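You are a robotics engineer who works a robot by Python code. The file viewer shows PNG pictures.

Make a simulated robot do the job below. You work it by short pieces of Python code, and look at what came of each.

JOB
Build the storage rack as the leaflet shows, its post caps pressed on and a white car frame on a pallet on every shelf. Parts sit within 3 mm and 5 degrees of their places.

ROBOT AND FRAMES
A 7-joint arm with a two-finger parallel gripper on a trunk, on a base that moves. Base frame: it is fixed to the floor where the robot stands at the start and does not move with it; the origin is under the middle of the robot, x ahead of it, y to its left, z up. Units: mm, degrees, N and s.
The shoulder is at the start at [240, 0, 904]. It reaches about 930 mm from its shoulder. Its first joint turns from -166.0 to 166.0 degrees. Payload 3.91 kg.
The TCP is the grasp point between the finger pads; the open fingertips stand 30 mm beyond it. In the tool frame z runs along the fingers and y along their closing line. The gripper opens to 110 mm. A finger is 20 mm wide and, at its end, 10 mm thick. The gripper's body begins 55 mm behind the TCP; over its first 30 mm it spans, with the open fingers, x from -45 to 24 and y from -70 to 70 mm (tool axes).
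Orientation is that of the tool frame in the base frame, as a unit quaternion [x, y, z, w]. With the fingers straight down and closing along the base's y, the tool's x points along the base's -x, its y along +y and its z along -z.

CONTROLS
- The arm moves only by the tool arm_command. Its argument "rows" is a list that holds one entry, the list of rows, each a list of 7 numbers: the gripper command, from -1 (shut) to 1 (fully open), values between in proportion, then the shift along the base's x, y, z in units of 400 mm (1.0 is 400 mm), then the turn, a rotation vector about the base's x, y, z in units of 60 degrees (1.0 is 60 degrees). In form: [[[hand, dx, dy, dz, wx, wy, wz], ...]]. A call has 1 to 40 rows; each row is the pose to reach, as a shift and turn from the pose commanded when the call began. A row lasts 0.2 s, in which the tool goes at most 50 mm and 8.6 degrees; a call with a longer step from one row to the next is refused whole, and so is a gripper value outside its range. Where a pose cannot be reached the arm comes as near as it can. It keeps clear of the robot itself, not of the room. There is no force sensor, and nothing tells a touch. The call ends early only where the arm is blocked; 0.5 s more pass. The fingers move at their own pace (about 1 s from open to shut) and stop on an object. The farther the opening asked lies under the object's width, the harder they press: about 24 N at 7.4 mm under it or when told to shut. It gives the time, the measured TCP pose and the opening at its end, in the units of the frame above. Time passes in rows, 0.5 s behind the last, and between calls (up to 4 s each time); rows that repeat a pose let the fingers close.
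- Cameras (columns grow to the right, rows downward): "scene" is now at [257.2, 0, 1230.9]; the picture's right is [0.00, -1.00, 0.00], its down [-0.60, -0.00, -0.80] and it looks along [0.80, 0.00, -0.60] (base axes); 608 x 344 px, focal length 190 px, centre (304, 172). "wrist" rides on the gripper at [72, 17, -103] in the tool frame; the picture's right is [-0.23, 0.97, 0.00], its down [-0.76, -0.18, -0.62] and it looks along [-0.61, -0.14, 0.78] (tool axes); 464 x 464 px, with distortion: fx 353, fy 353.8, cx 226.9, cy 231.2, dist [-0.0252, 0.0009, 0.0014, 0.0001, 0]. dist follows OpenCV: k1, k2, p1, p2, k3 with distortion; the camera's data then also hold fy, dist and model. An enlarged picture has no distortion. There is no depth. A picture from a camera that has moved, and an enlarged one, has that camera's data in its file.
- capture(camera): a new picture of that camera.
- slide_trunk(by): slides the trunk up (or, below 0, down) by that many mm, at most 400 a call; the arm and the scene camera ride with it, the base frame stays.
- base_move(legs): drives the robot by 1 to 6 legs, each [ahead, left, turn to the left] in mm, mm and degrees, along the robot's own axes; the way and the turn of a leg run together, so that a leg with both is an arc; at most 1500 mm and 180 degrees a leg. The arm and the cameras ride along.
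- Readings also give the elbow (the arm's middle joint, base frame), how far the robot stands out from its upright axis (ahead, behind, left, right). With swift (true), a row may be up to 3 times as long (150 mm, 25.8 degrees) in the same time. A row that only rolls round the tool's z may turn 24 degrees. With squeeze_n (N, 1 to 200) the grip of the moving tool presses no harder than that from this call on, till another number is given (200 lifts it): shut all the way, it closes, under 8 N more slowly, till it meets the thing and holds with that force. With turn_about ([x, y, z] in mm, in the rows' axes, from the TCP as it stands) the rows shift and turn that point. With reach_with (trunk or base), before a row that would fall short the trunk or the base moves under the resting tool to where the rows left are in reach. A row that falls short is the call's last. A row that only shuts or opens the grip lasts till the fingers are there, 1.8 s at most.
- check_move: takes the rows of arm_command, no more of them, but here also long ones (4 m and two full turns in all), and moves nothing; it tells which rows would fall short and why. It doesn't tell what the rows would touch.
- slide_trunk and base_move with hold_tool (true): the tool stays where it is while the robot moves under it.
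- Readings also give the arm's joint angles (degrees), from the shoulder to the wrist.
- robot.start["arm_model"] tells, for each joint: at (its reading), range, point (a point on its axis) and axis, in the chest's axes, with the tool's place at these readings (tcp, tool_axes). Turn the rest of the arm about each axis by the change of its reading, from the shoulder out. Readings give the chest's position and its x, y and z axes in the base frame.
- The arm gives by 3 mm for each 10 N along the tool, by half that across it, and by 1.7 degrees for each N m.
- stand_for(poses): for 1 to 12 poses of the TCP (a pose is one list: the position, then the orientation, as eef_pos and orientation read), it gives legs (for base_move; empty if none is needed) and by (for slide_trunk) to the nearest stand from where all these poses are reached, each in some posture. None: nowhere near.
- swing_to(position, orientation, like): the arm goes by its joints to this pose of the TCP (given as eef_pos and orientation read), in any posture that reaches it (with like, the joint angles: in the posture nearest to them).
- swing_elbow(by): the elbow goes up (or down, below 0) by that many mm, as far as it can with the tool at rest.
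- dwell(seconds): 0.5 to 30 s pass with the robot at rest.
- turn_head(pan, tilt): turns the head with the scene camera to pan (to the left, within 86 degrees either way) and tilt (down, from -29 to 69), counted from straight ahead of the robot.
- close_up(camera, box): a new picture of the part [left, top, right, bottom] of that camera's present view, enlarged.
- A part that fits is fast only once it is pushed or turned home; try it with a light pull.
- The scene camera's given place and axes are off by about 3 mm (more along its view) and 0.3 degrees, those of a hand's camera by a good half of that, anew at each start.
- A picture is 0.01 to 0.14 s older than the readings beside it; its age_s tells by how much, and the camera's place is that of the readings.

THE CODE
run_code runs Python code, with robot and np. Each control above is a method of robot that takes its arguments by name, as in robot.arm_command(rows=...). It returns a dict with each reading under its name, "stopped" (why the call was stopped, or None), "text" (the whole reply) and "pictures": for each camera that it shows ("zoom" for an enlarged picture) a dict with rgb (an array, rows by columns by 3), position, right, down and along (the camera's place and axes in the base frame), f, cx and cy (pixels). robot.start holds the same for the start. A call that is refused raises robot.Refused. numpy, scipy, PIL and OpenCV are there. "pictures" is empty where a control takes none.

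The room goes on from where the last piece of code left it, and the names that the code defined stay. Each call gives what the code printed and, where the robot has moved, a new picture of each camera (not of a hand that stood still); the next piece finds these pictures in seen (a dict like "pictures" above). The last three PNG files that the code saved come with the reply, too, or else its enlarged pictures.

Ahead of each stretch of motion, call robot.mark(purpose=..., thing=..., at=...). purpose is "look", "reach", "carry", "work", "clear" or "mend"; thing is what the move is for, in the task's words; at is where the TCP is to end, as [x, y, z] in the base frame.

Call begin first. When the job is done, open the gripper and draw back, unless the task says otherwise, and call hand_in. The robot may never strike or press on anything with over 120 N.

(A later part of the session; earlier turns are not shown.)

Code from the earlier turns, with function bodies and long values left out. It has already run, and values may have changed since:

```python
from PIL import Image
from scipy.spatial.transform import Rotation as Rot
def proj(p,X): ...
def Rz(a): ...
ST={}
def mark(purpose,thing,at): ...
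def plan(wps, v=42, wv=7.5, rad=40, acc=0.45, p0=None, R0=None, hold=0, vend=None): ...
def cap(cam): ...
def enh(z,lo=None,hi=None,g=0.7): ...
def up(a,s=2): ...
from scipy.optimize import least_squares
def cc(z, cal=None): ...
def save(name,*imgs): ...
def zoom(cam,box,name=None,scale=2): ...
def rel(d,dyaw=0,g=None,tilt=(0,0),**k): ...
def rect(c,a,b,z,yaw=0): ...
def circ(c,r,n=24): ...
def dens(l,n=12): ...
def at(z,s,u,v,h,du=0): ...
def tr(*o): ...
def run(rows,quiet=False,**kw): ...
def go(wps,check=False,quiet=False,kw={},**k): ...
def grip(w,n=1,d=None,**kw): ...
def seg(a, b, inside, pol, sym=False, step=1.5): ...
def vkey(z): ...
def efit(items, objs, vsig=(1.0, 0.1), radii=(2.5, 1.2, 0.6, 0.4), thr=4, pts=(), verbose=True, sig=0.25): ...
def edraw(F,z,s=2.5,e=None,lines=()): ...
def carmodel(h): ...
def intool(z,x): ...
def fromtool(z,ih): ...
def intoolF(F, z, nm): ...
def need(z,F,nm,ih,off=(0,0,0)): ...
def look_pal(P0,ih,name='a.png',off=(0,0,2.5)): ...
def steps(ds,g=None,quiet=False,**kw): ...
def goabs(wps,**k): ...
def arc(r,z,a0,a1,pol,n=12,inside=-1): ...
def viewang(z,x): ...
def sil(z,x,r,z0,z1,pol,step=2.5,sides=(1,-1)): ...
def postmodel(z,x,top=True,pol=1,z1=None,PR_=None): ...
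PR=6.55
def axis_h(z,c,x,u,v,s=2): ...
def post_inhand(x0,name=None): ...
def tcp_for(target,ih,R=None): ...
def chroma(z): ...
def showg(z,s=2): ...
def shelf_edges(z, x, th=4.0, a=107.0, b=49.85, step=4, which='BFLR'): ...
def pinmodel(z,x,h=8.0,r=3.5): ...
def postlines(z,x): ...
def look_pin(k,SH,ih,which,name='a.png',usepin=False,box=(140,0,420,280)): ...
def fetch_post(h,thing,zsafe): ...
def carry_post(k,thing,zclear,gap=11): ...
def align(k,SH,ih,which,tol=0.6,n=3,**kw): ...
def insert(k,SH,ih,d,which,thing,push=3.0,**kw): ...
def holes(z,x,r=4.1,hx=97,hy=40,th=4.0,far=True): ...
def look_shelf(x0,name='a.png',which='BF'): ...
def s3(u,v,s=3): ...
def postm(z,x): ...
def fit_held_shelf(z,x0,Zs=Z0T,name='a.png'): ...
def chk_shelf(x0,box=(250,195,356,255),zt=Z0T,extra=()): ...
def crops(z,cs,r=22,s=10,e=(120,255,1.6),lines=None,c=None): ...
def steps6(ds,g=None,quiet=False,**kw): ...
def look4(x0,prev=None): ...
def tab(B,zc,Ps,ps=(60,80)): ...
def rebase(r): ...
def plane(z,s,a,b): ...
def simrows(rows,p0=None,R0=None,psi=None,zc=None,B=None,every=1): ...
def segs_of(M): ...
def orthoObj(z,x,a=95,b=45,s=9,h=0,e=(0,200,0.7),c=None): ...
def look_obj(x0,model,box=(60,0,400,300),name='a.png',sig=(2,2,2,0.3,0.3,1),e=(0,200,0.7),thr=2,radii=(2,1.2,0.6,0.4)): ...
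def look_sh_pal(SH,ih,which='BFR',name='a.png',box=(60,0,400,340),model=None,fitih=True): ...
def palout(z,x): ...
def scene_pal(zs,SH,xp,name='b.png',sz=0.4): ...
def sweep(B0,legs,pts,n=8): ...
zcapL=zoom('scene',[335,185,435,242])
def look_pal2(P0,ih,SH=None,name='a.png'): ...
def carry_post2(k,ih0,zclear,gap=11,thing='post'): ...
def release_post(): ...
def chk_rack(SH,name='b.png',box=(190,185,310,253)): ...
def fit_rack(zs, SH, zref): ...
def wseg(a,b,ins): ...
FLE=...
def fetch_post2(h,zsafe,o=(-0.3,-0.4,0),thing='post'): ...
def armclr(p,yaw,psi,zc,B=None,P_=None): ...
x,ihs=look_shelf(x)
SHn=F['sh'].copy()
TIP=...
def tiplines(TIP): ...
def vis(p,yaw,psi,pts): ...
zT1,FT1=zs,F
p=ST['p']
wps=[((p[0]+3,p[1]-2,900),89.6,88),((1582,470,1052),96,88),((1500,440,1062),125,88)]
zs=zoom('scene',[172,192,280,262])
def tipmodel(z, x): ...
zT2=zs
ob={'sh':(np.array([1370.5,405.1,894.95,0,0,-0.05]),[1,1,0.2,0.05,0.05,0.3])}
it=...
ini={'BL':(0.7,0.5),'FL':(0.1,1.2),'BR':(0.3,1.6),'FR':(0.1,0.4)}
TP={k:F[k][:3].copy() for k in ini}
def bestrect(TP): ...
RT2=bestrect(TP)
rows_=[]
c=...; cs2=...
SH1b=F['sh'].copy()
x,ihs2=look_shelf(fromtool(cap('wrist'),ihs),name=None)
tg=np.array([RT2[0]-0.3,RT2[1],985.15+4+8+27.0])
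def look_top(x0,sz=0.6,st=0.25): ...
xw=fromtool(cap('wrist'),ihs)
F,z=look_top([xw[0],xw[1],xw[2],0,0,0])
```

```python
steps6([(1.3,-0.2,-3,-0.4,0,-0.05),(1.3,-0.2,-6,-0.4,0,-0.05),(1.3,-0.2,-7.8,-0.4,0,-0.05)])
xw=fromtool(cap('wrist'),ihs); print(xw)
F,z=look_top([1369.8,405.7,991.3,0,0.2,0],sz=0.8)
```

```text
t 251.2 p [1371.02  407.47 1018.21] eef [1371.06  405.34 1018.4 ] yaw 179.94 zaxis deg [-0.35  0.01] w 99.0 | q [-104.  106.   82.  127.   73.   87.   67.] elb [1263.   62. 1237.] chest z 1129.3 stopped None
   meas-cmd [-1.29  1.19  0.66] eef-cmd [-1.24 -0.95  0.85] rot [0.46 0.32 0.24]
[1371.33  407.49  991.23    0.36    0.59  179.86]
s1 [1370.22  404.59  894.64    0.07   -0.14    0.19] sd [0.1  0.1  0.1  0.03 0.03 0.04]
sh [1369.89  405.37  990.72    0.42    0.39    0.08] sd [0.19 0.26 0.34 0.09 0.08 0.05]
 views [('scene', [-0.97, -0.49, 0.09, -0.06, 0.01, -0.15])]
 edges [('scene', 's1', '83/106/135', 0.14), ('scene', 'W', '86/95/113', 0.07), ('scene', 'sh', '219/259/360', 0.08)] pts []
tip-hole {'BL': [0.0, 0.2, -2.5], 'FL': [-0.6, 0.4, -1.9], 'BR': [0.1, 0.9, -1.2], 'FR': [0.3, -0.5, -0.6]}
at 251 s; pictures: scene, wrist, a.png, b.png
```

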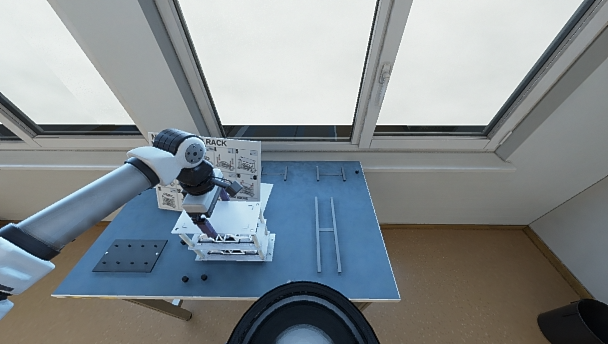

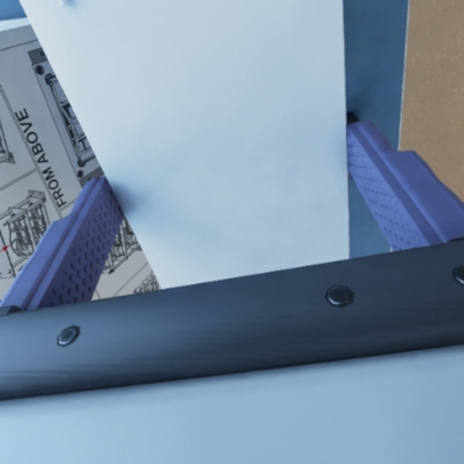

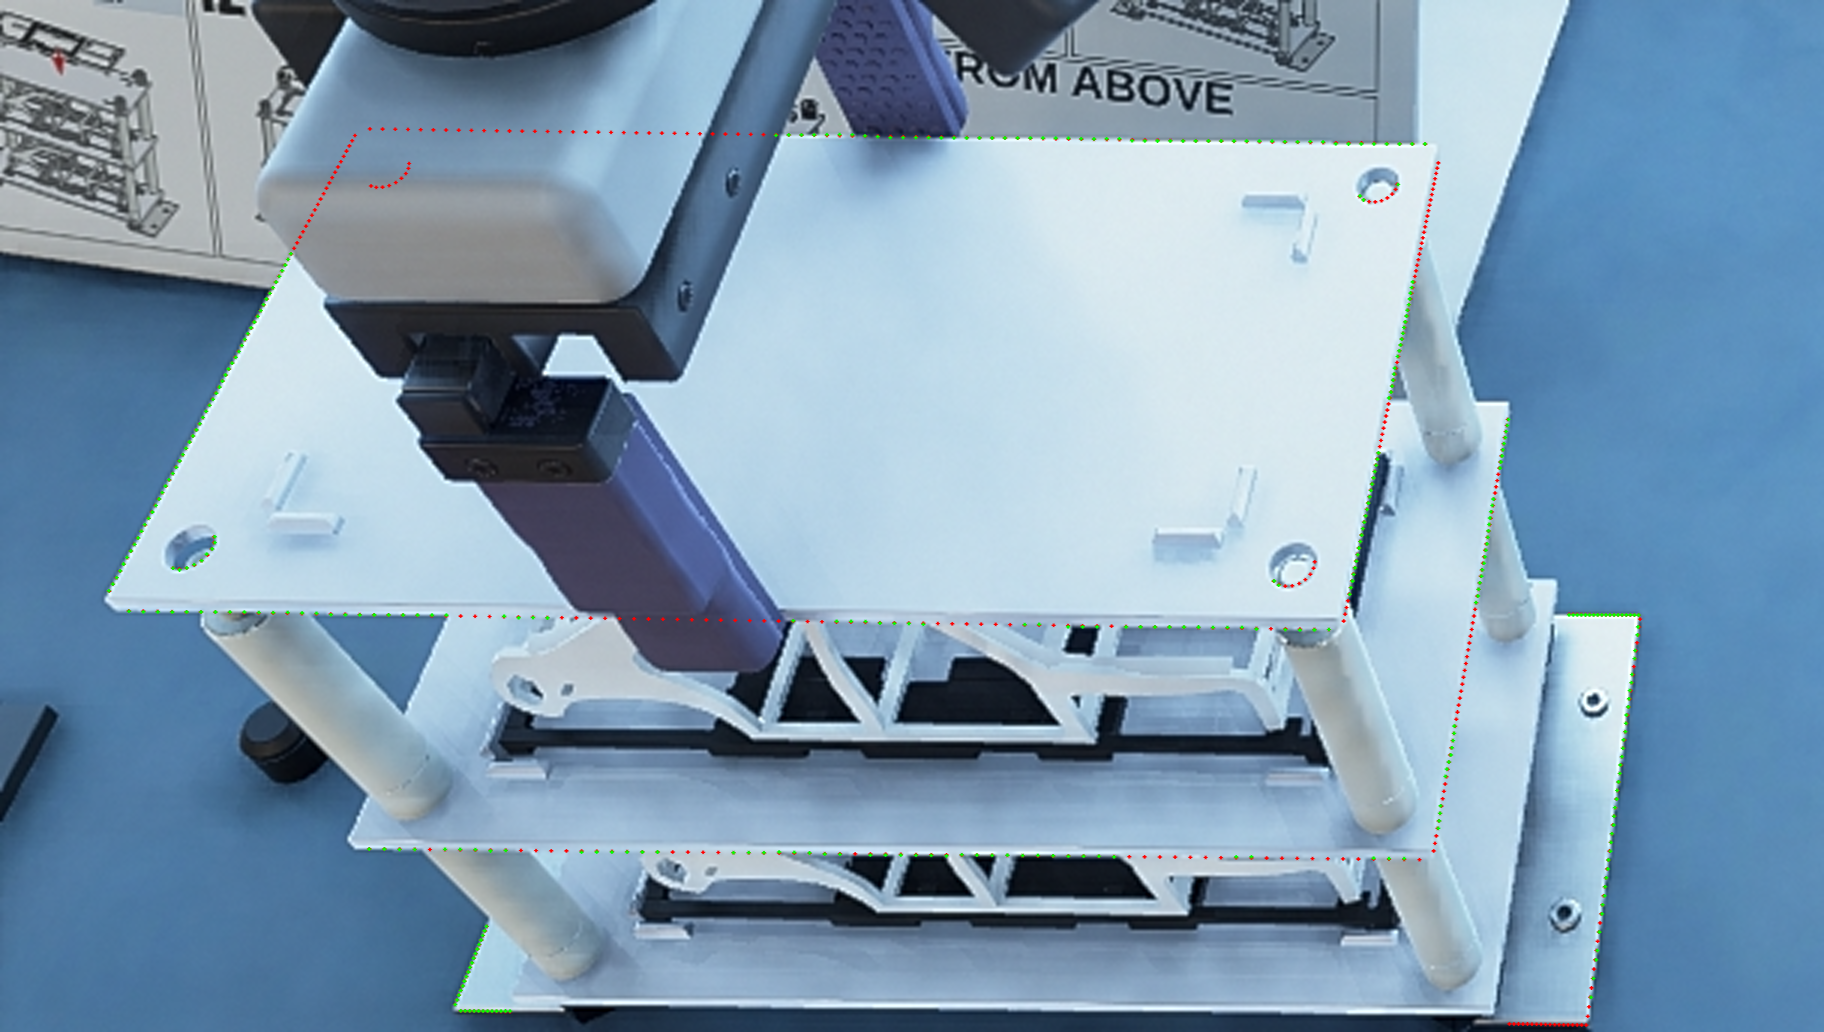

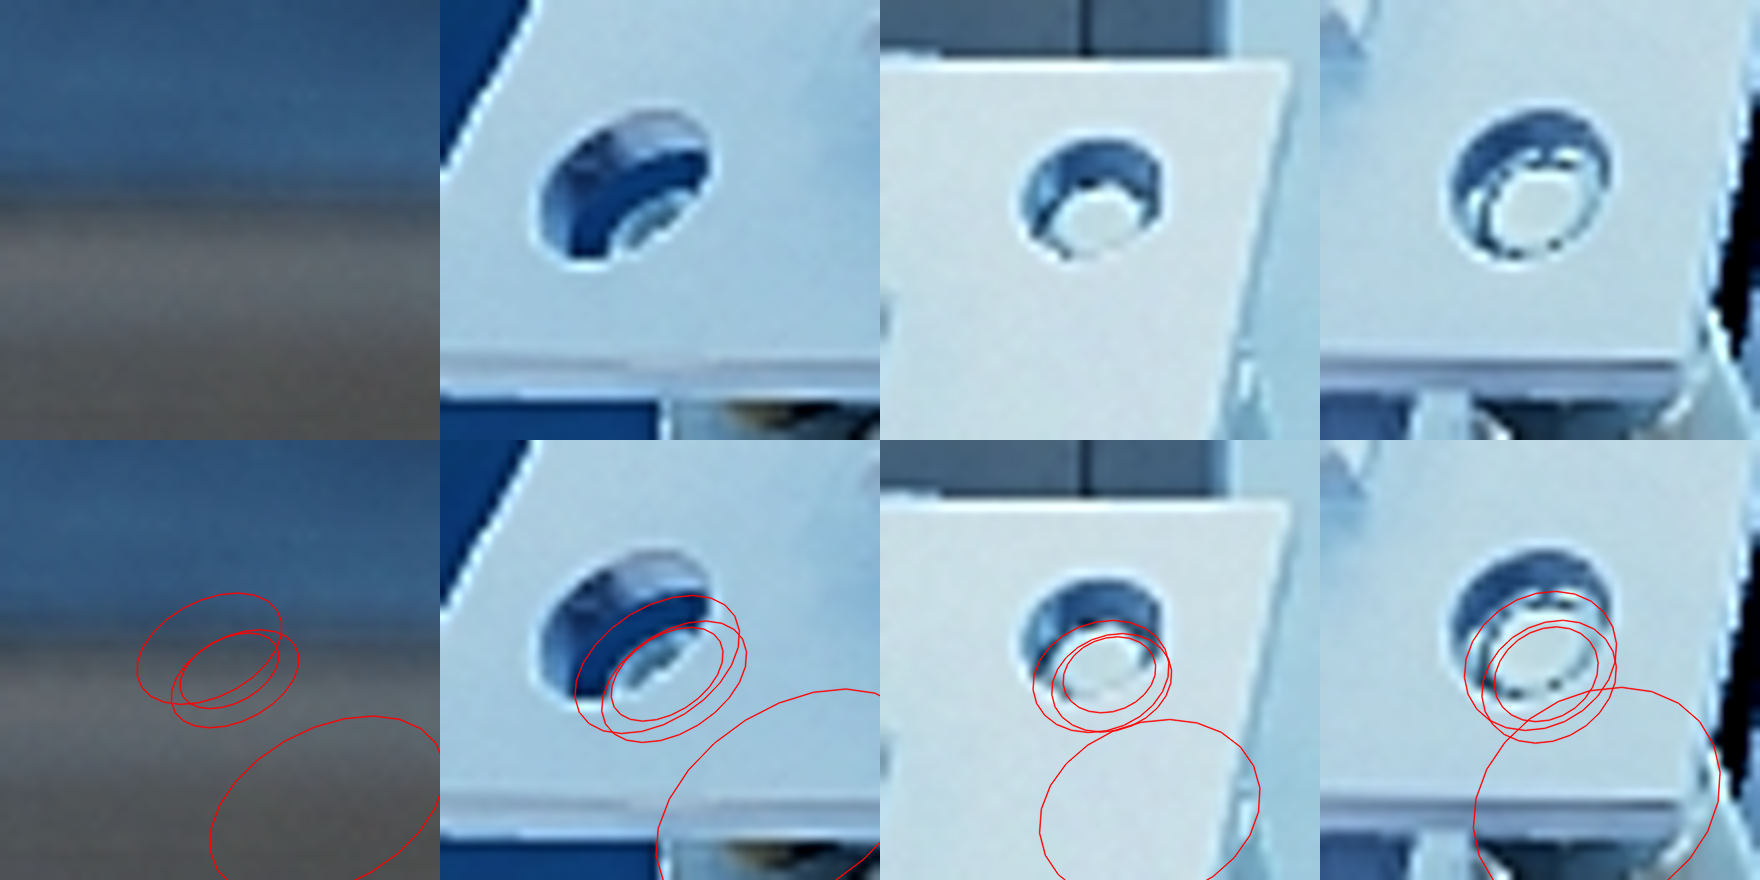

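```python
mark('work','second shelf',[1370,405.7,1002])
steps6([(-0.2,0.5,-0.8,0,0,0.05),(-0.2,0.5,-2.5,0,0,0.05),(-0.2,0.5,-4.5,0,0,0.05)])
F,z=look_top([1369.8,405.8,986.4,0.3,0.3,0],sz=1.0,st=1.0)
```

```text
t 252.1 p [1371.04  406.51 1012.65] eef [1371.24  405.8  1013.1 ] yaw -179.91 zaxis deg [-0.38 -0.01] w 99.0 | q [-104.  106.   82.  128.   73.   86.   67.] elb [1263.   62. 1231.] chest z 1129.3 stopped None
   meas-cmd [-1.06 -0.28 -0.4 ] eef-cmd [-0.86 -0.98  0.05] rot [0.44 0.35 0.34]
s1 [1370.26  404.58  894.63    0.07   -0.14    0.19] sd [0.1  0.11 0.1  0.03 0.03 0.04]
sh [1369.45  405.6   984.89    0.51    0.3     0.08] sd [0.19 0.26 0.37 0.1  0.09 0.05]
 views [('scene', [-1.04, -0.24, -0.18, -0.04, 0.02, -0.15])]
 edges [('scene', 's1', '89/110/135', 0.11), ('scene', 'W', '85/95/113', 0.07), ('scene', 'sh', '220/272/360', 0.08)] pts []
tip-hole {'BL': [0.5, -0.0, 3.4], 'FL': [-0.2, 0.2, 4.1], 'BR': [0.5, 0.7, 4.4], 'FR': [0.7, -0.7, 5.1]}
at 252 s; pictures: scene, wrist, a.png, b.png
```

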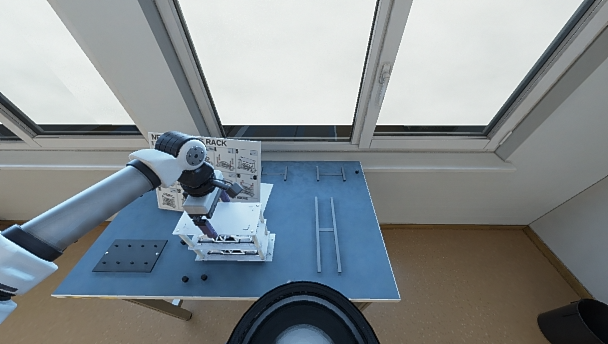

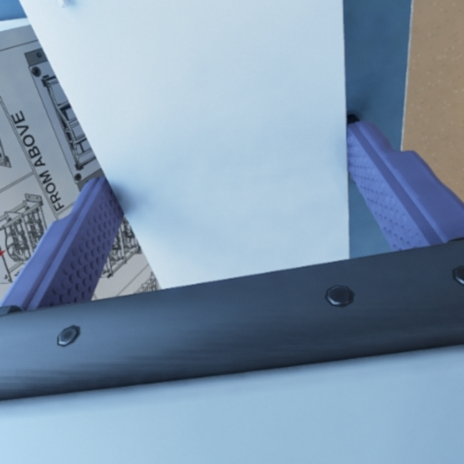

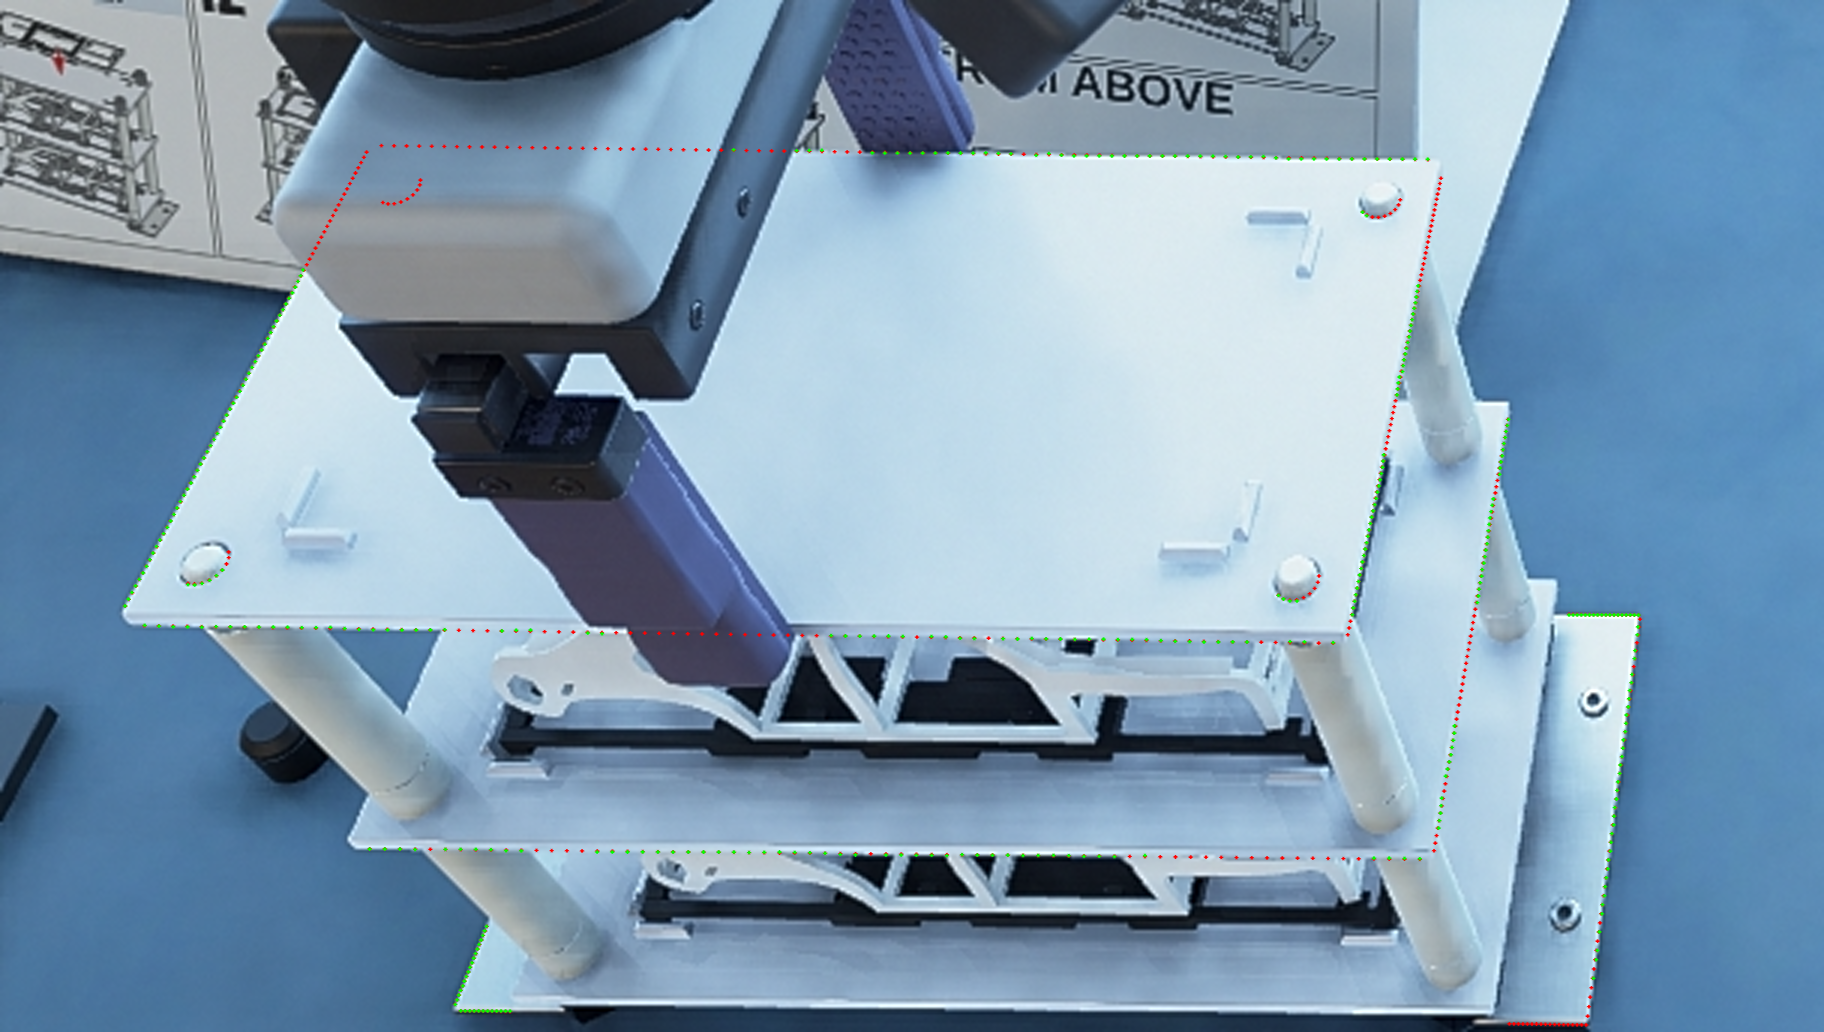

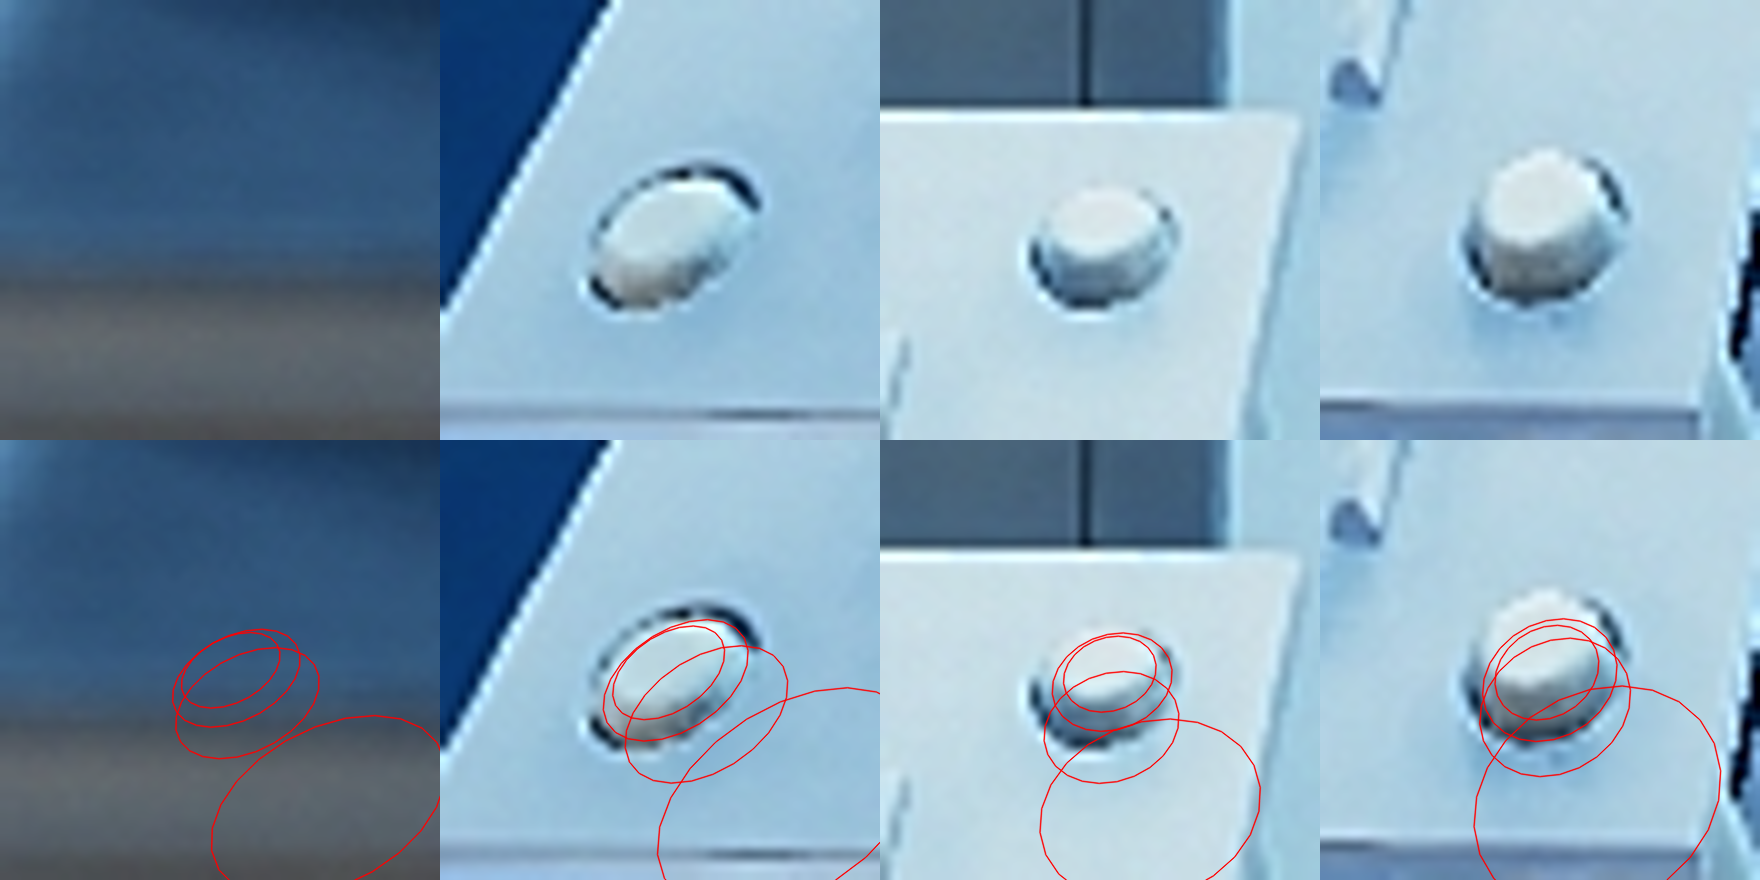

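```python
steps6([(0.4,-0.2,-4,-0.2,-0.1,0),(0.8,-0.4,-8,-0.4,-0.2,0),(1.0,-0.5,-11.8,-0.4,-0.2,0)])
F,z=look_top([1370.6,405.2,975.1,0,0,0],sz=1.0,st=1.0)
```

```text
t 253.0 p [1373.55  406.46 1003.95] eef [1373.44  407.19 1004.  ] yaw -179.93 zaxis deg [-0.14 -0.31] w 99.3 | q [-104.  105.   84.  128.   74.   86.   66.] elb [1261.   64. 1226.] chest z 1129.2 stopped None
   meas-cmd [0.44 0.18 2.7 ] eef-cmd [0.34 0.9  2.75] rot [0.54 0.31 0.32]
s1 [1370.36  404.74  894.65    0.06   -0.14    0.16] sd [0.1  0.11 0.1  0.03 0.03 0.03]
sh [1370.28  406.21  975.45    0.43   -0.32    0.03] sd [0.18 0.25 0.36 0.1  0.09 0.06]
 views [('scene', [-1.19, 0.42, -0.22, 0.01, 0.03, -0.14])]
 edges [('scene', 's1', '90/116/135', 0.14), ('scene', 'W', '84/95/113', 0.07), ('scene', 'sh', '220/271/360', 0.11)] pts []
tip-hole {'BL': [-0.5, -0.7, 13.9], 'FL': [-1.0, -0.5, 14.5], 'BR': [-0.4, 0.2, 12.9], 'FR': [-0.1, -1.2, 13.5]}
at 253 s; pictures: scene, wrist, a.png, b.png
```

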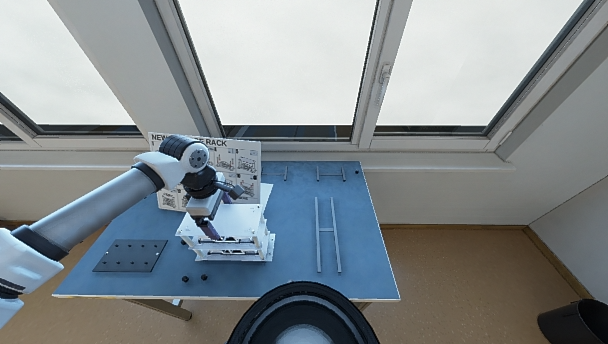

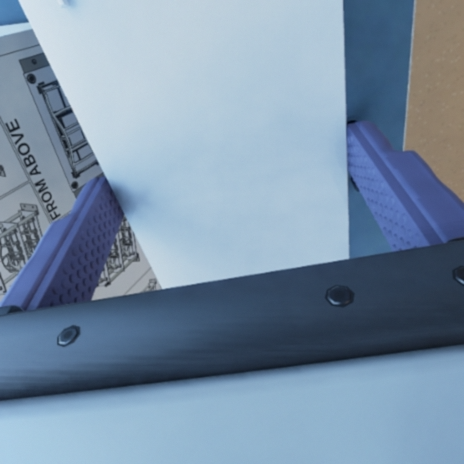

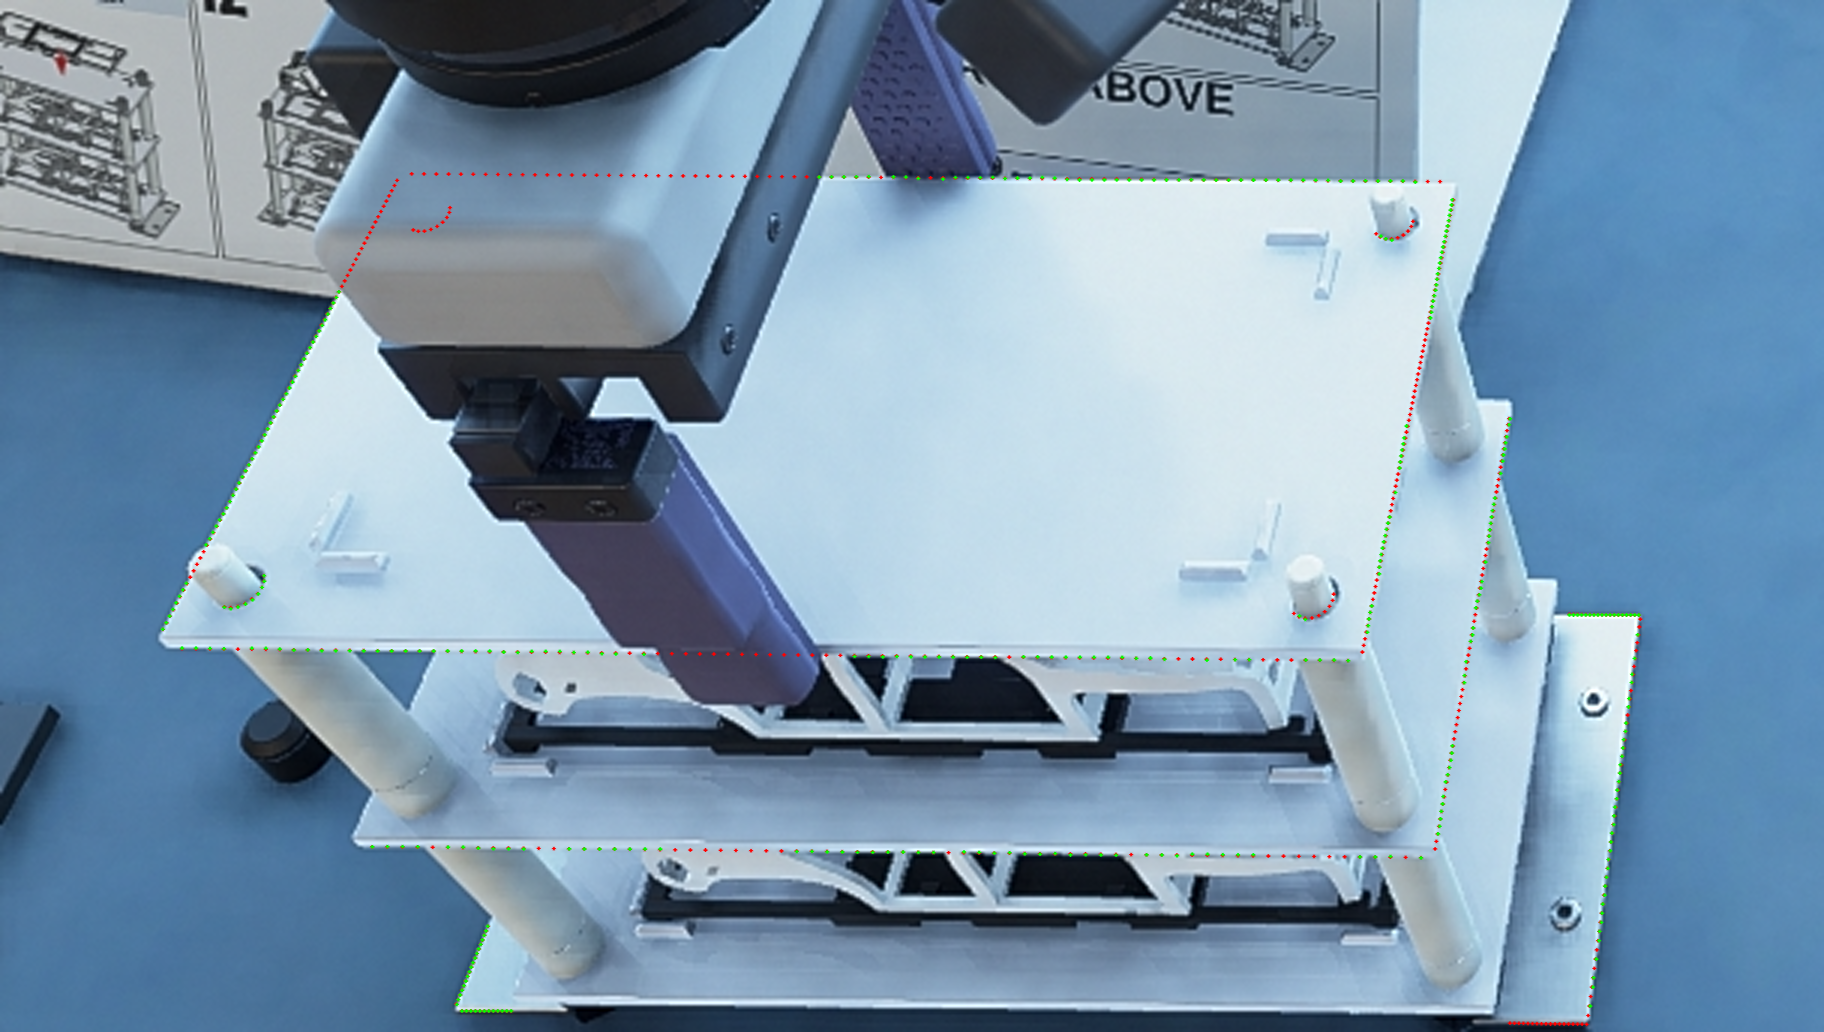

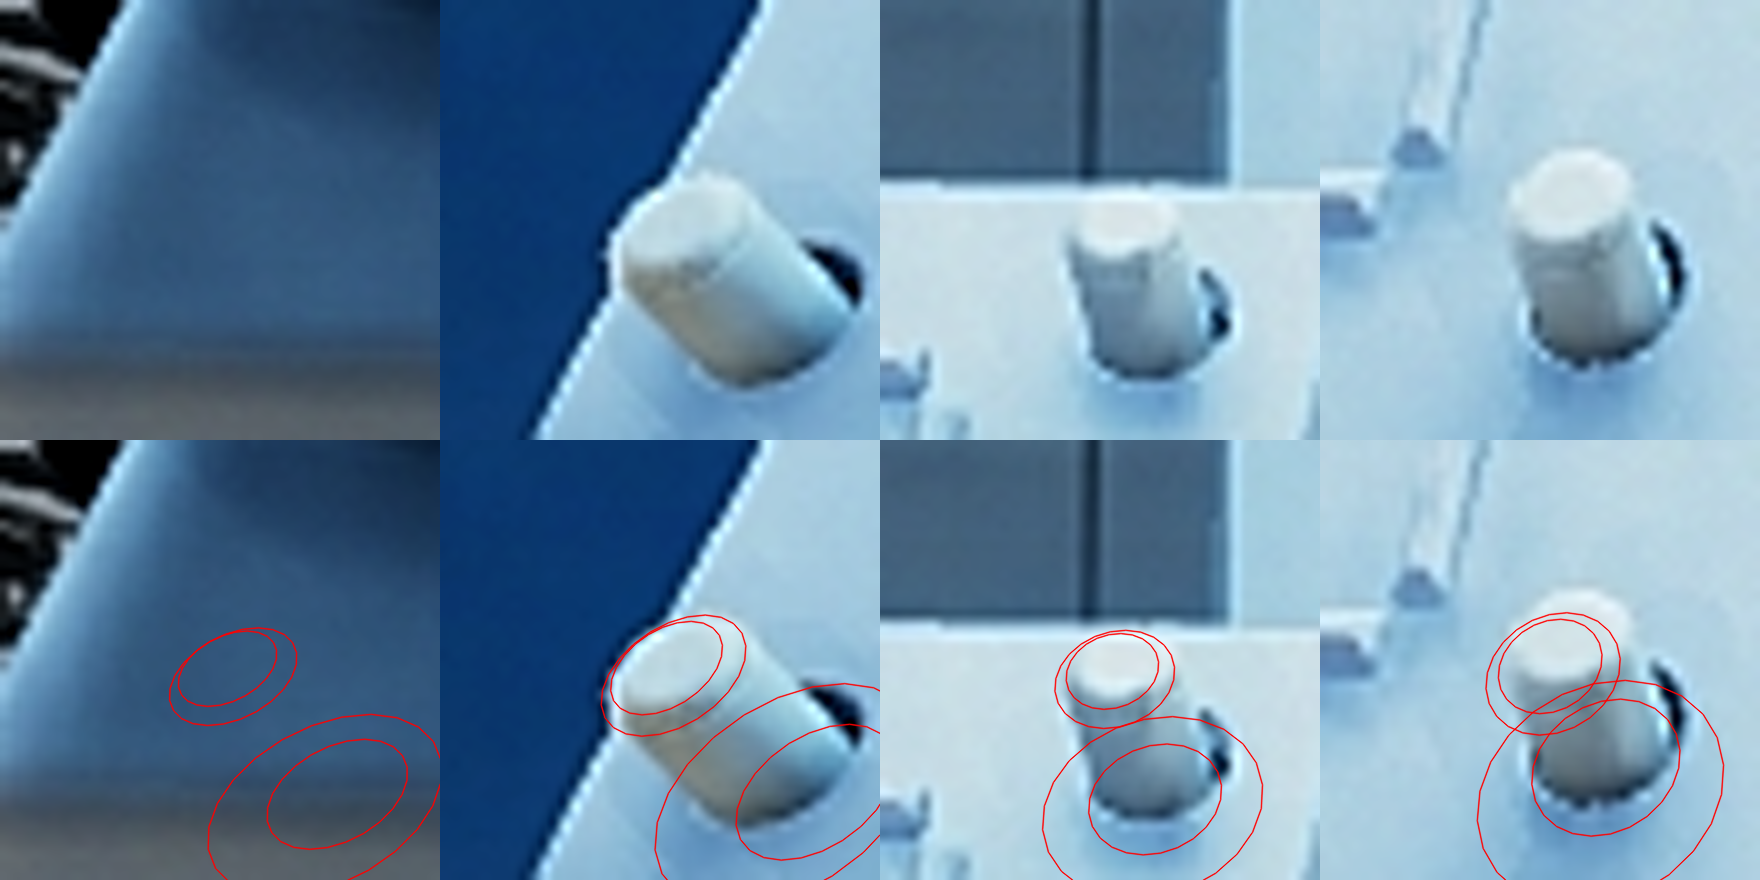

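```python
zk=zoom('scene',[150,225,240,295]); zk4=zoom('scene',[320,150,400,200])
save('a.png',up(enh(zk,0,220,0.6),3)); save('b.png',up(enh(zk4,0,220,0.6),3)); save('c.png',up(enh(zcapL,0,220,0.6),3))
```

```text
at 253 s; pictures: a.png, b.png, c.png
```

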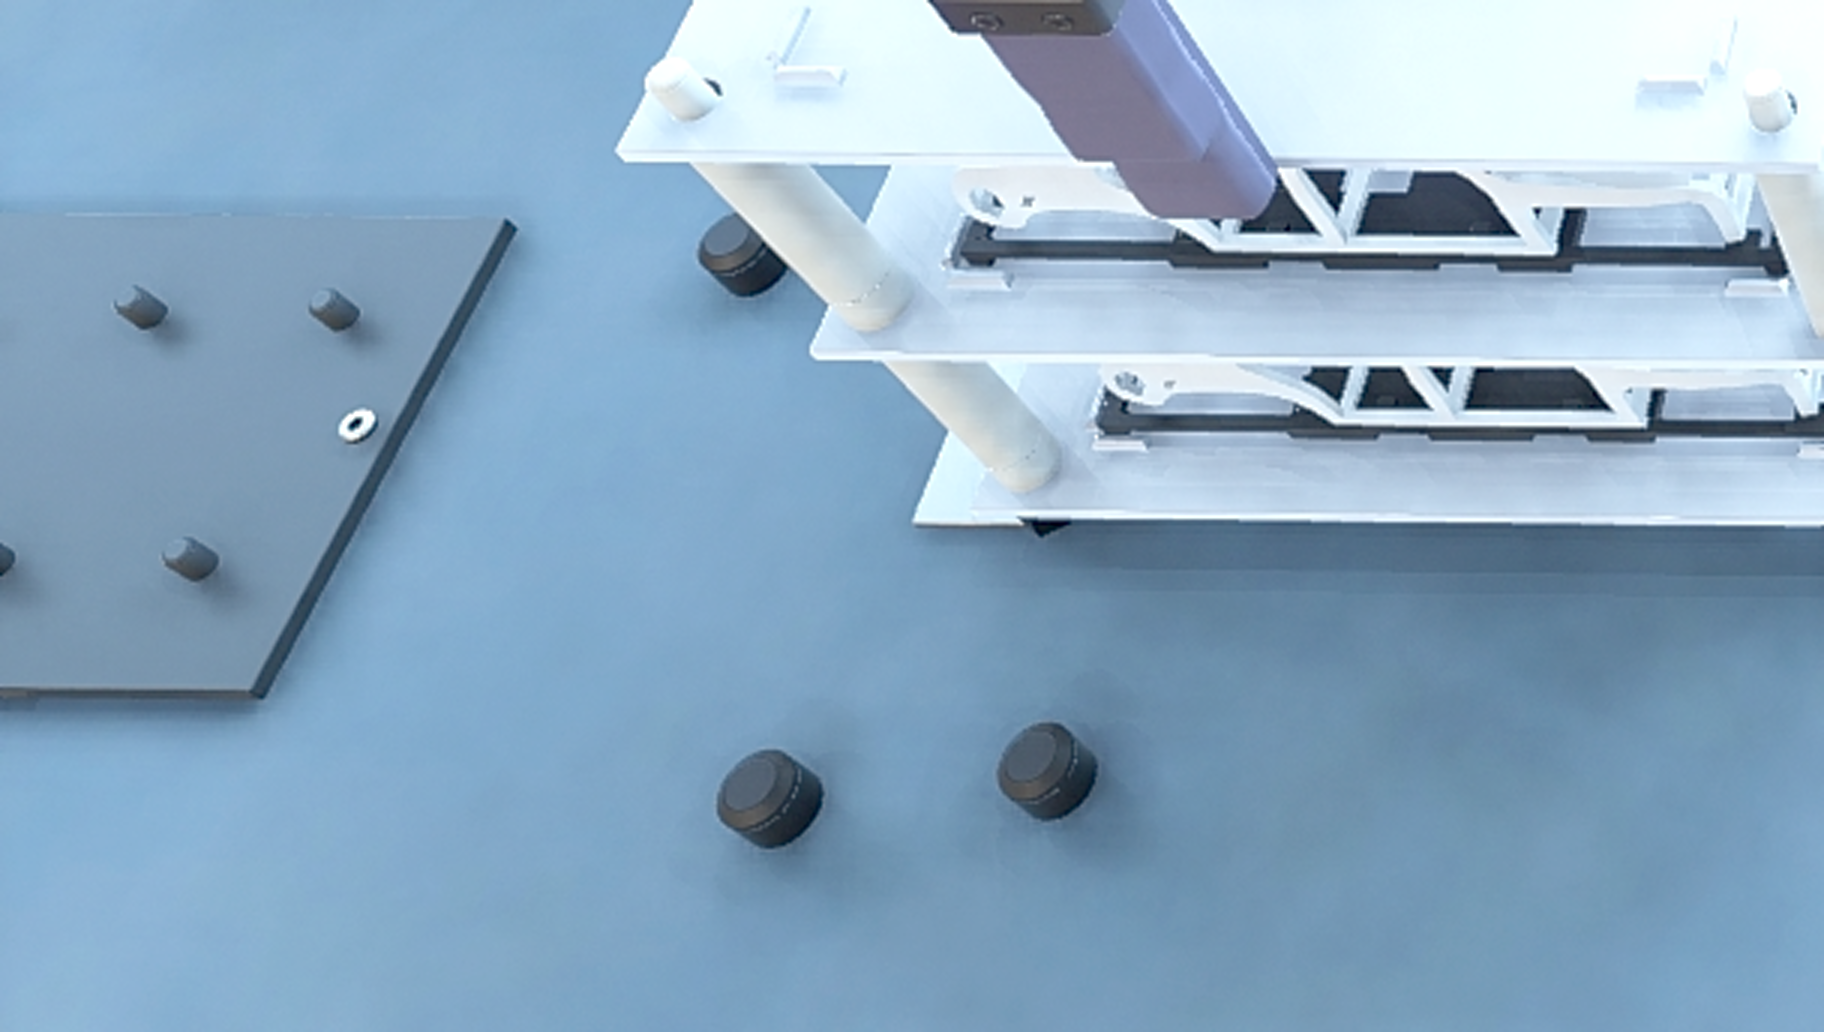

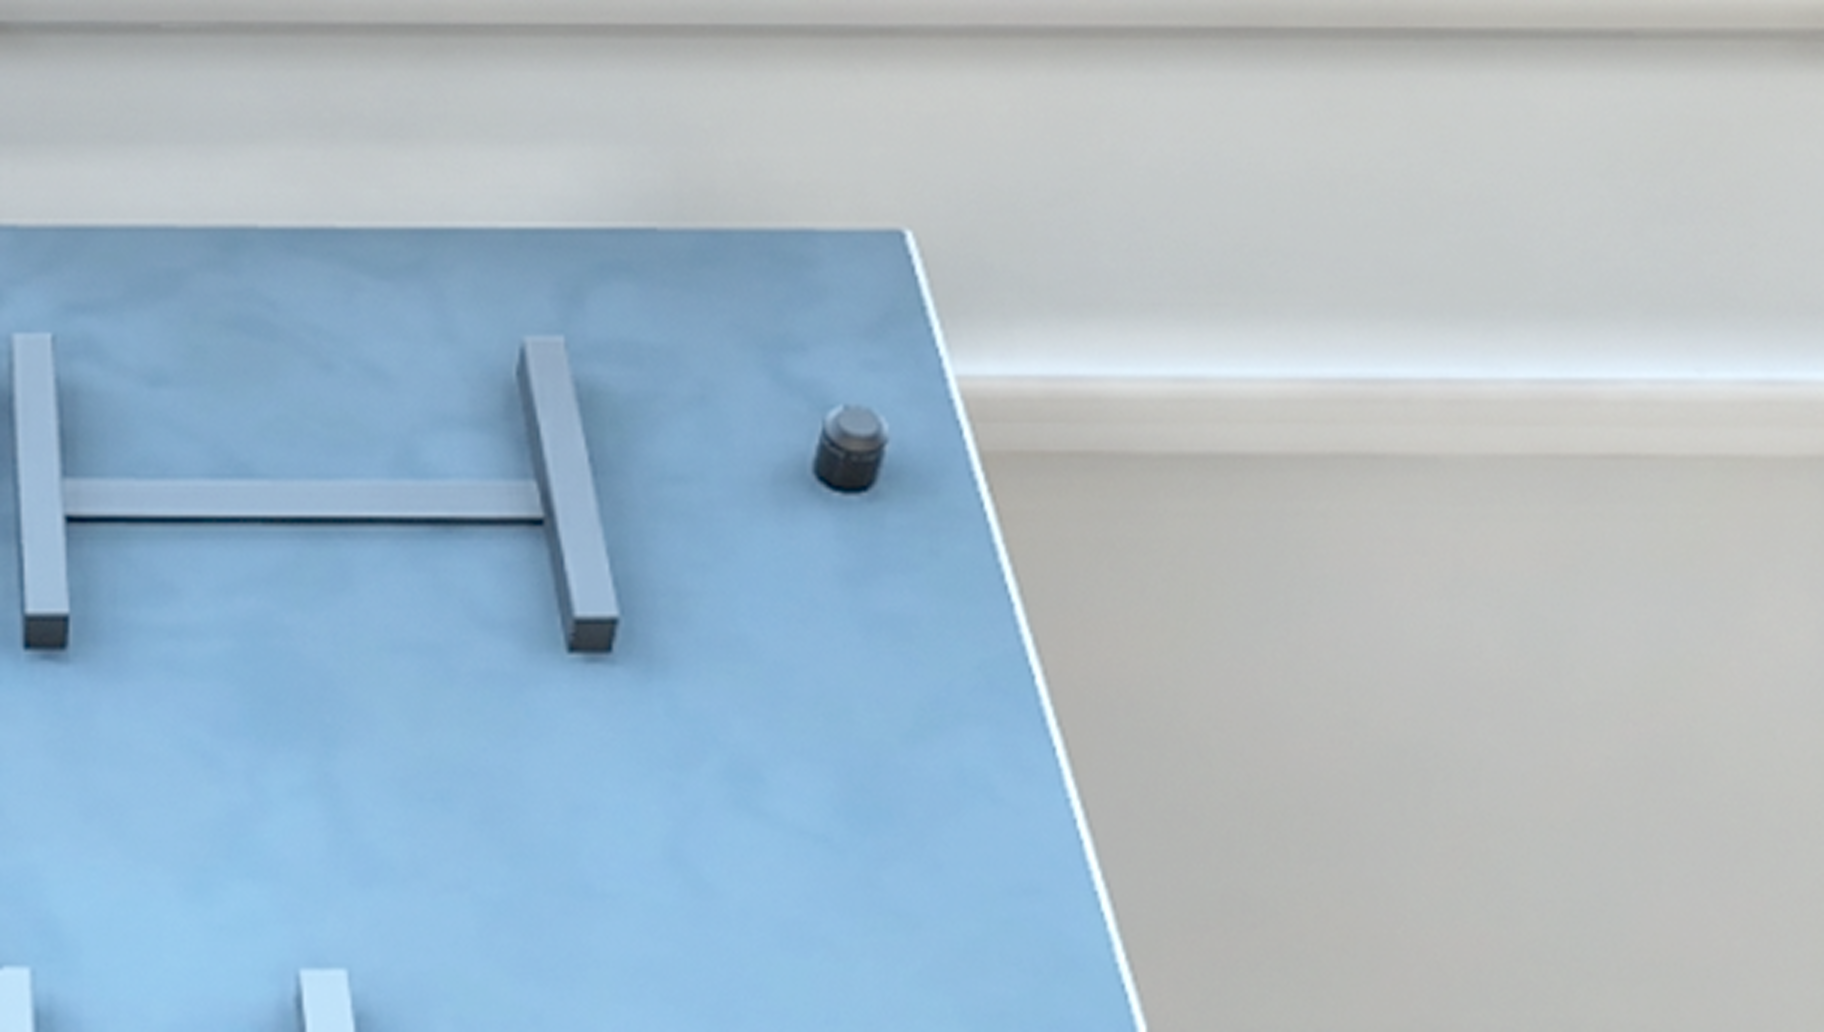

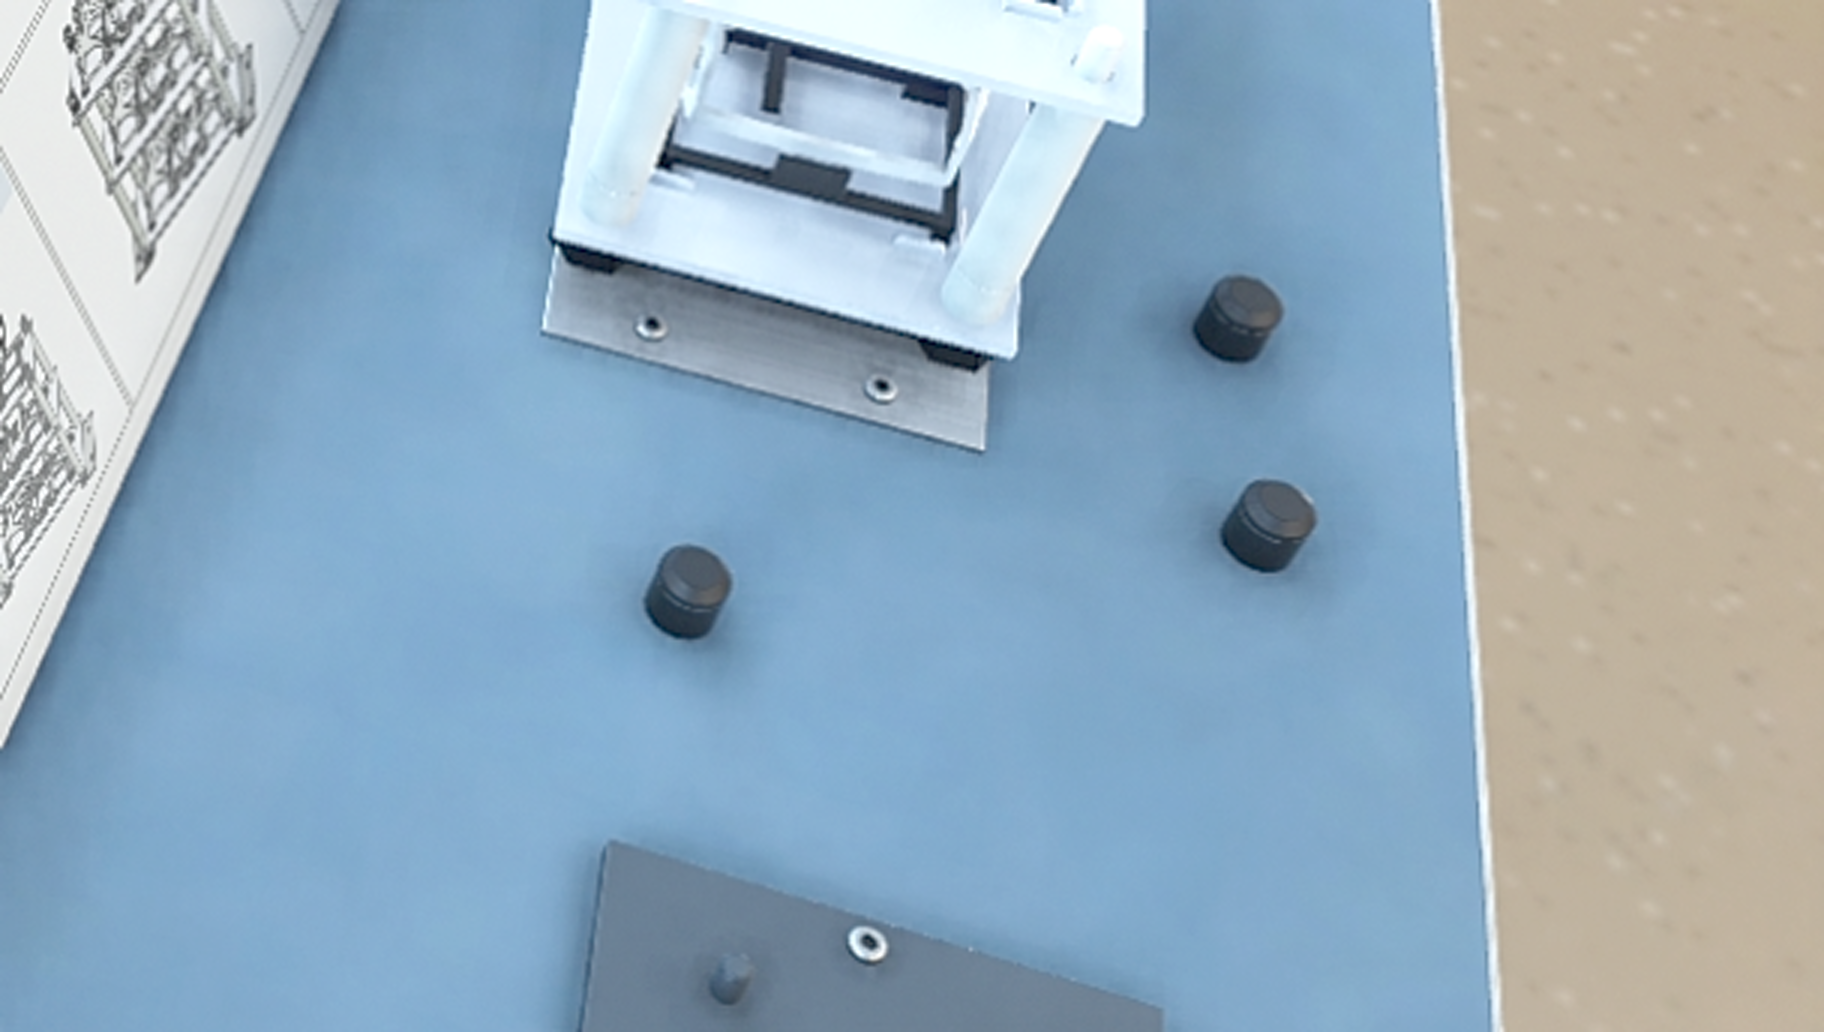

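```python
for nm,a,b in [('1',(723,240),(695,569)),('2',(749,785),(1279,504)),('3',(1030,757),(1248,298))]:
    print(nm,tr((zk,3,*a),(zcapL,3,*b)))
print('4',at(zk4,3,855,423,815.5))
def capl(p,r=8,h=16,rt=5.2,hc=13.5): return [circ([p[0],p[1],799.5],r),circ([p[0],p[1],799.5+hc],r),circ([p[0],p[1],799.5+h],rt)]
CP={k:tr((zk,3,*a),(zcapL,3,*b))[0] for k,a,b in [(1,(723,240),(695,569)),(2,(749,785),(1279,504)),(3,(1030,757),(1248,298))]}; CP[4]=at(zk4,3,855,423,815.5)
im=[]
for z,ks in ((zk,(2,3)),(zcapL,(2,3))):
    c=cc(z); im.append(crops(z,[tuple(proj(c,CP[k]-[0,0,8])[0]) for k in ks],r=24,s=9,e=(0,200,0.6),lines=[l for k in ks for l in capl(CP[k])],c=c))
save('a.png',*im)
```

```text
1 (array([1182.87,  414.54,  816.03]), np.float64(0.5))
2 (array([1241.86,  299.75,  815.66]), np.float64(0.0))
3 (array([1297.08,  305.63,  815.47]), np.float64(0.1))
4 [1846.99  767.94  815.5 ]
at 253 s; pictures: a.png
```

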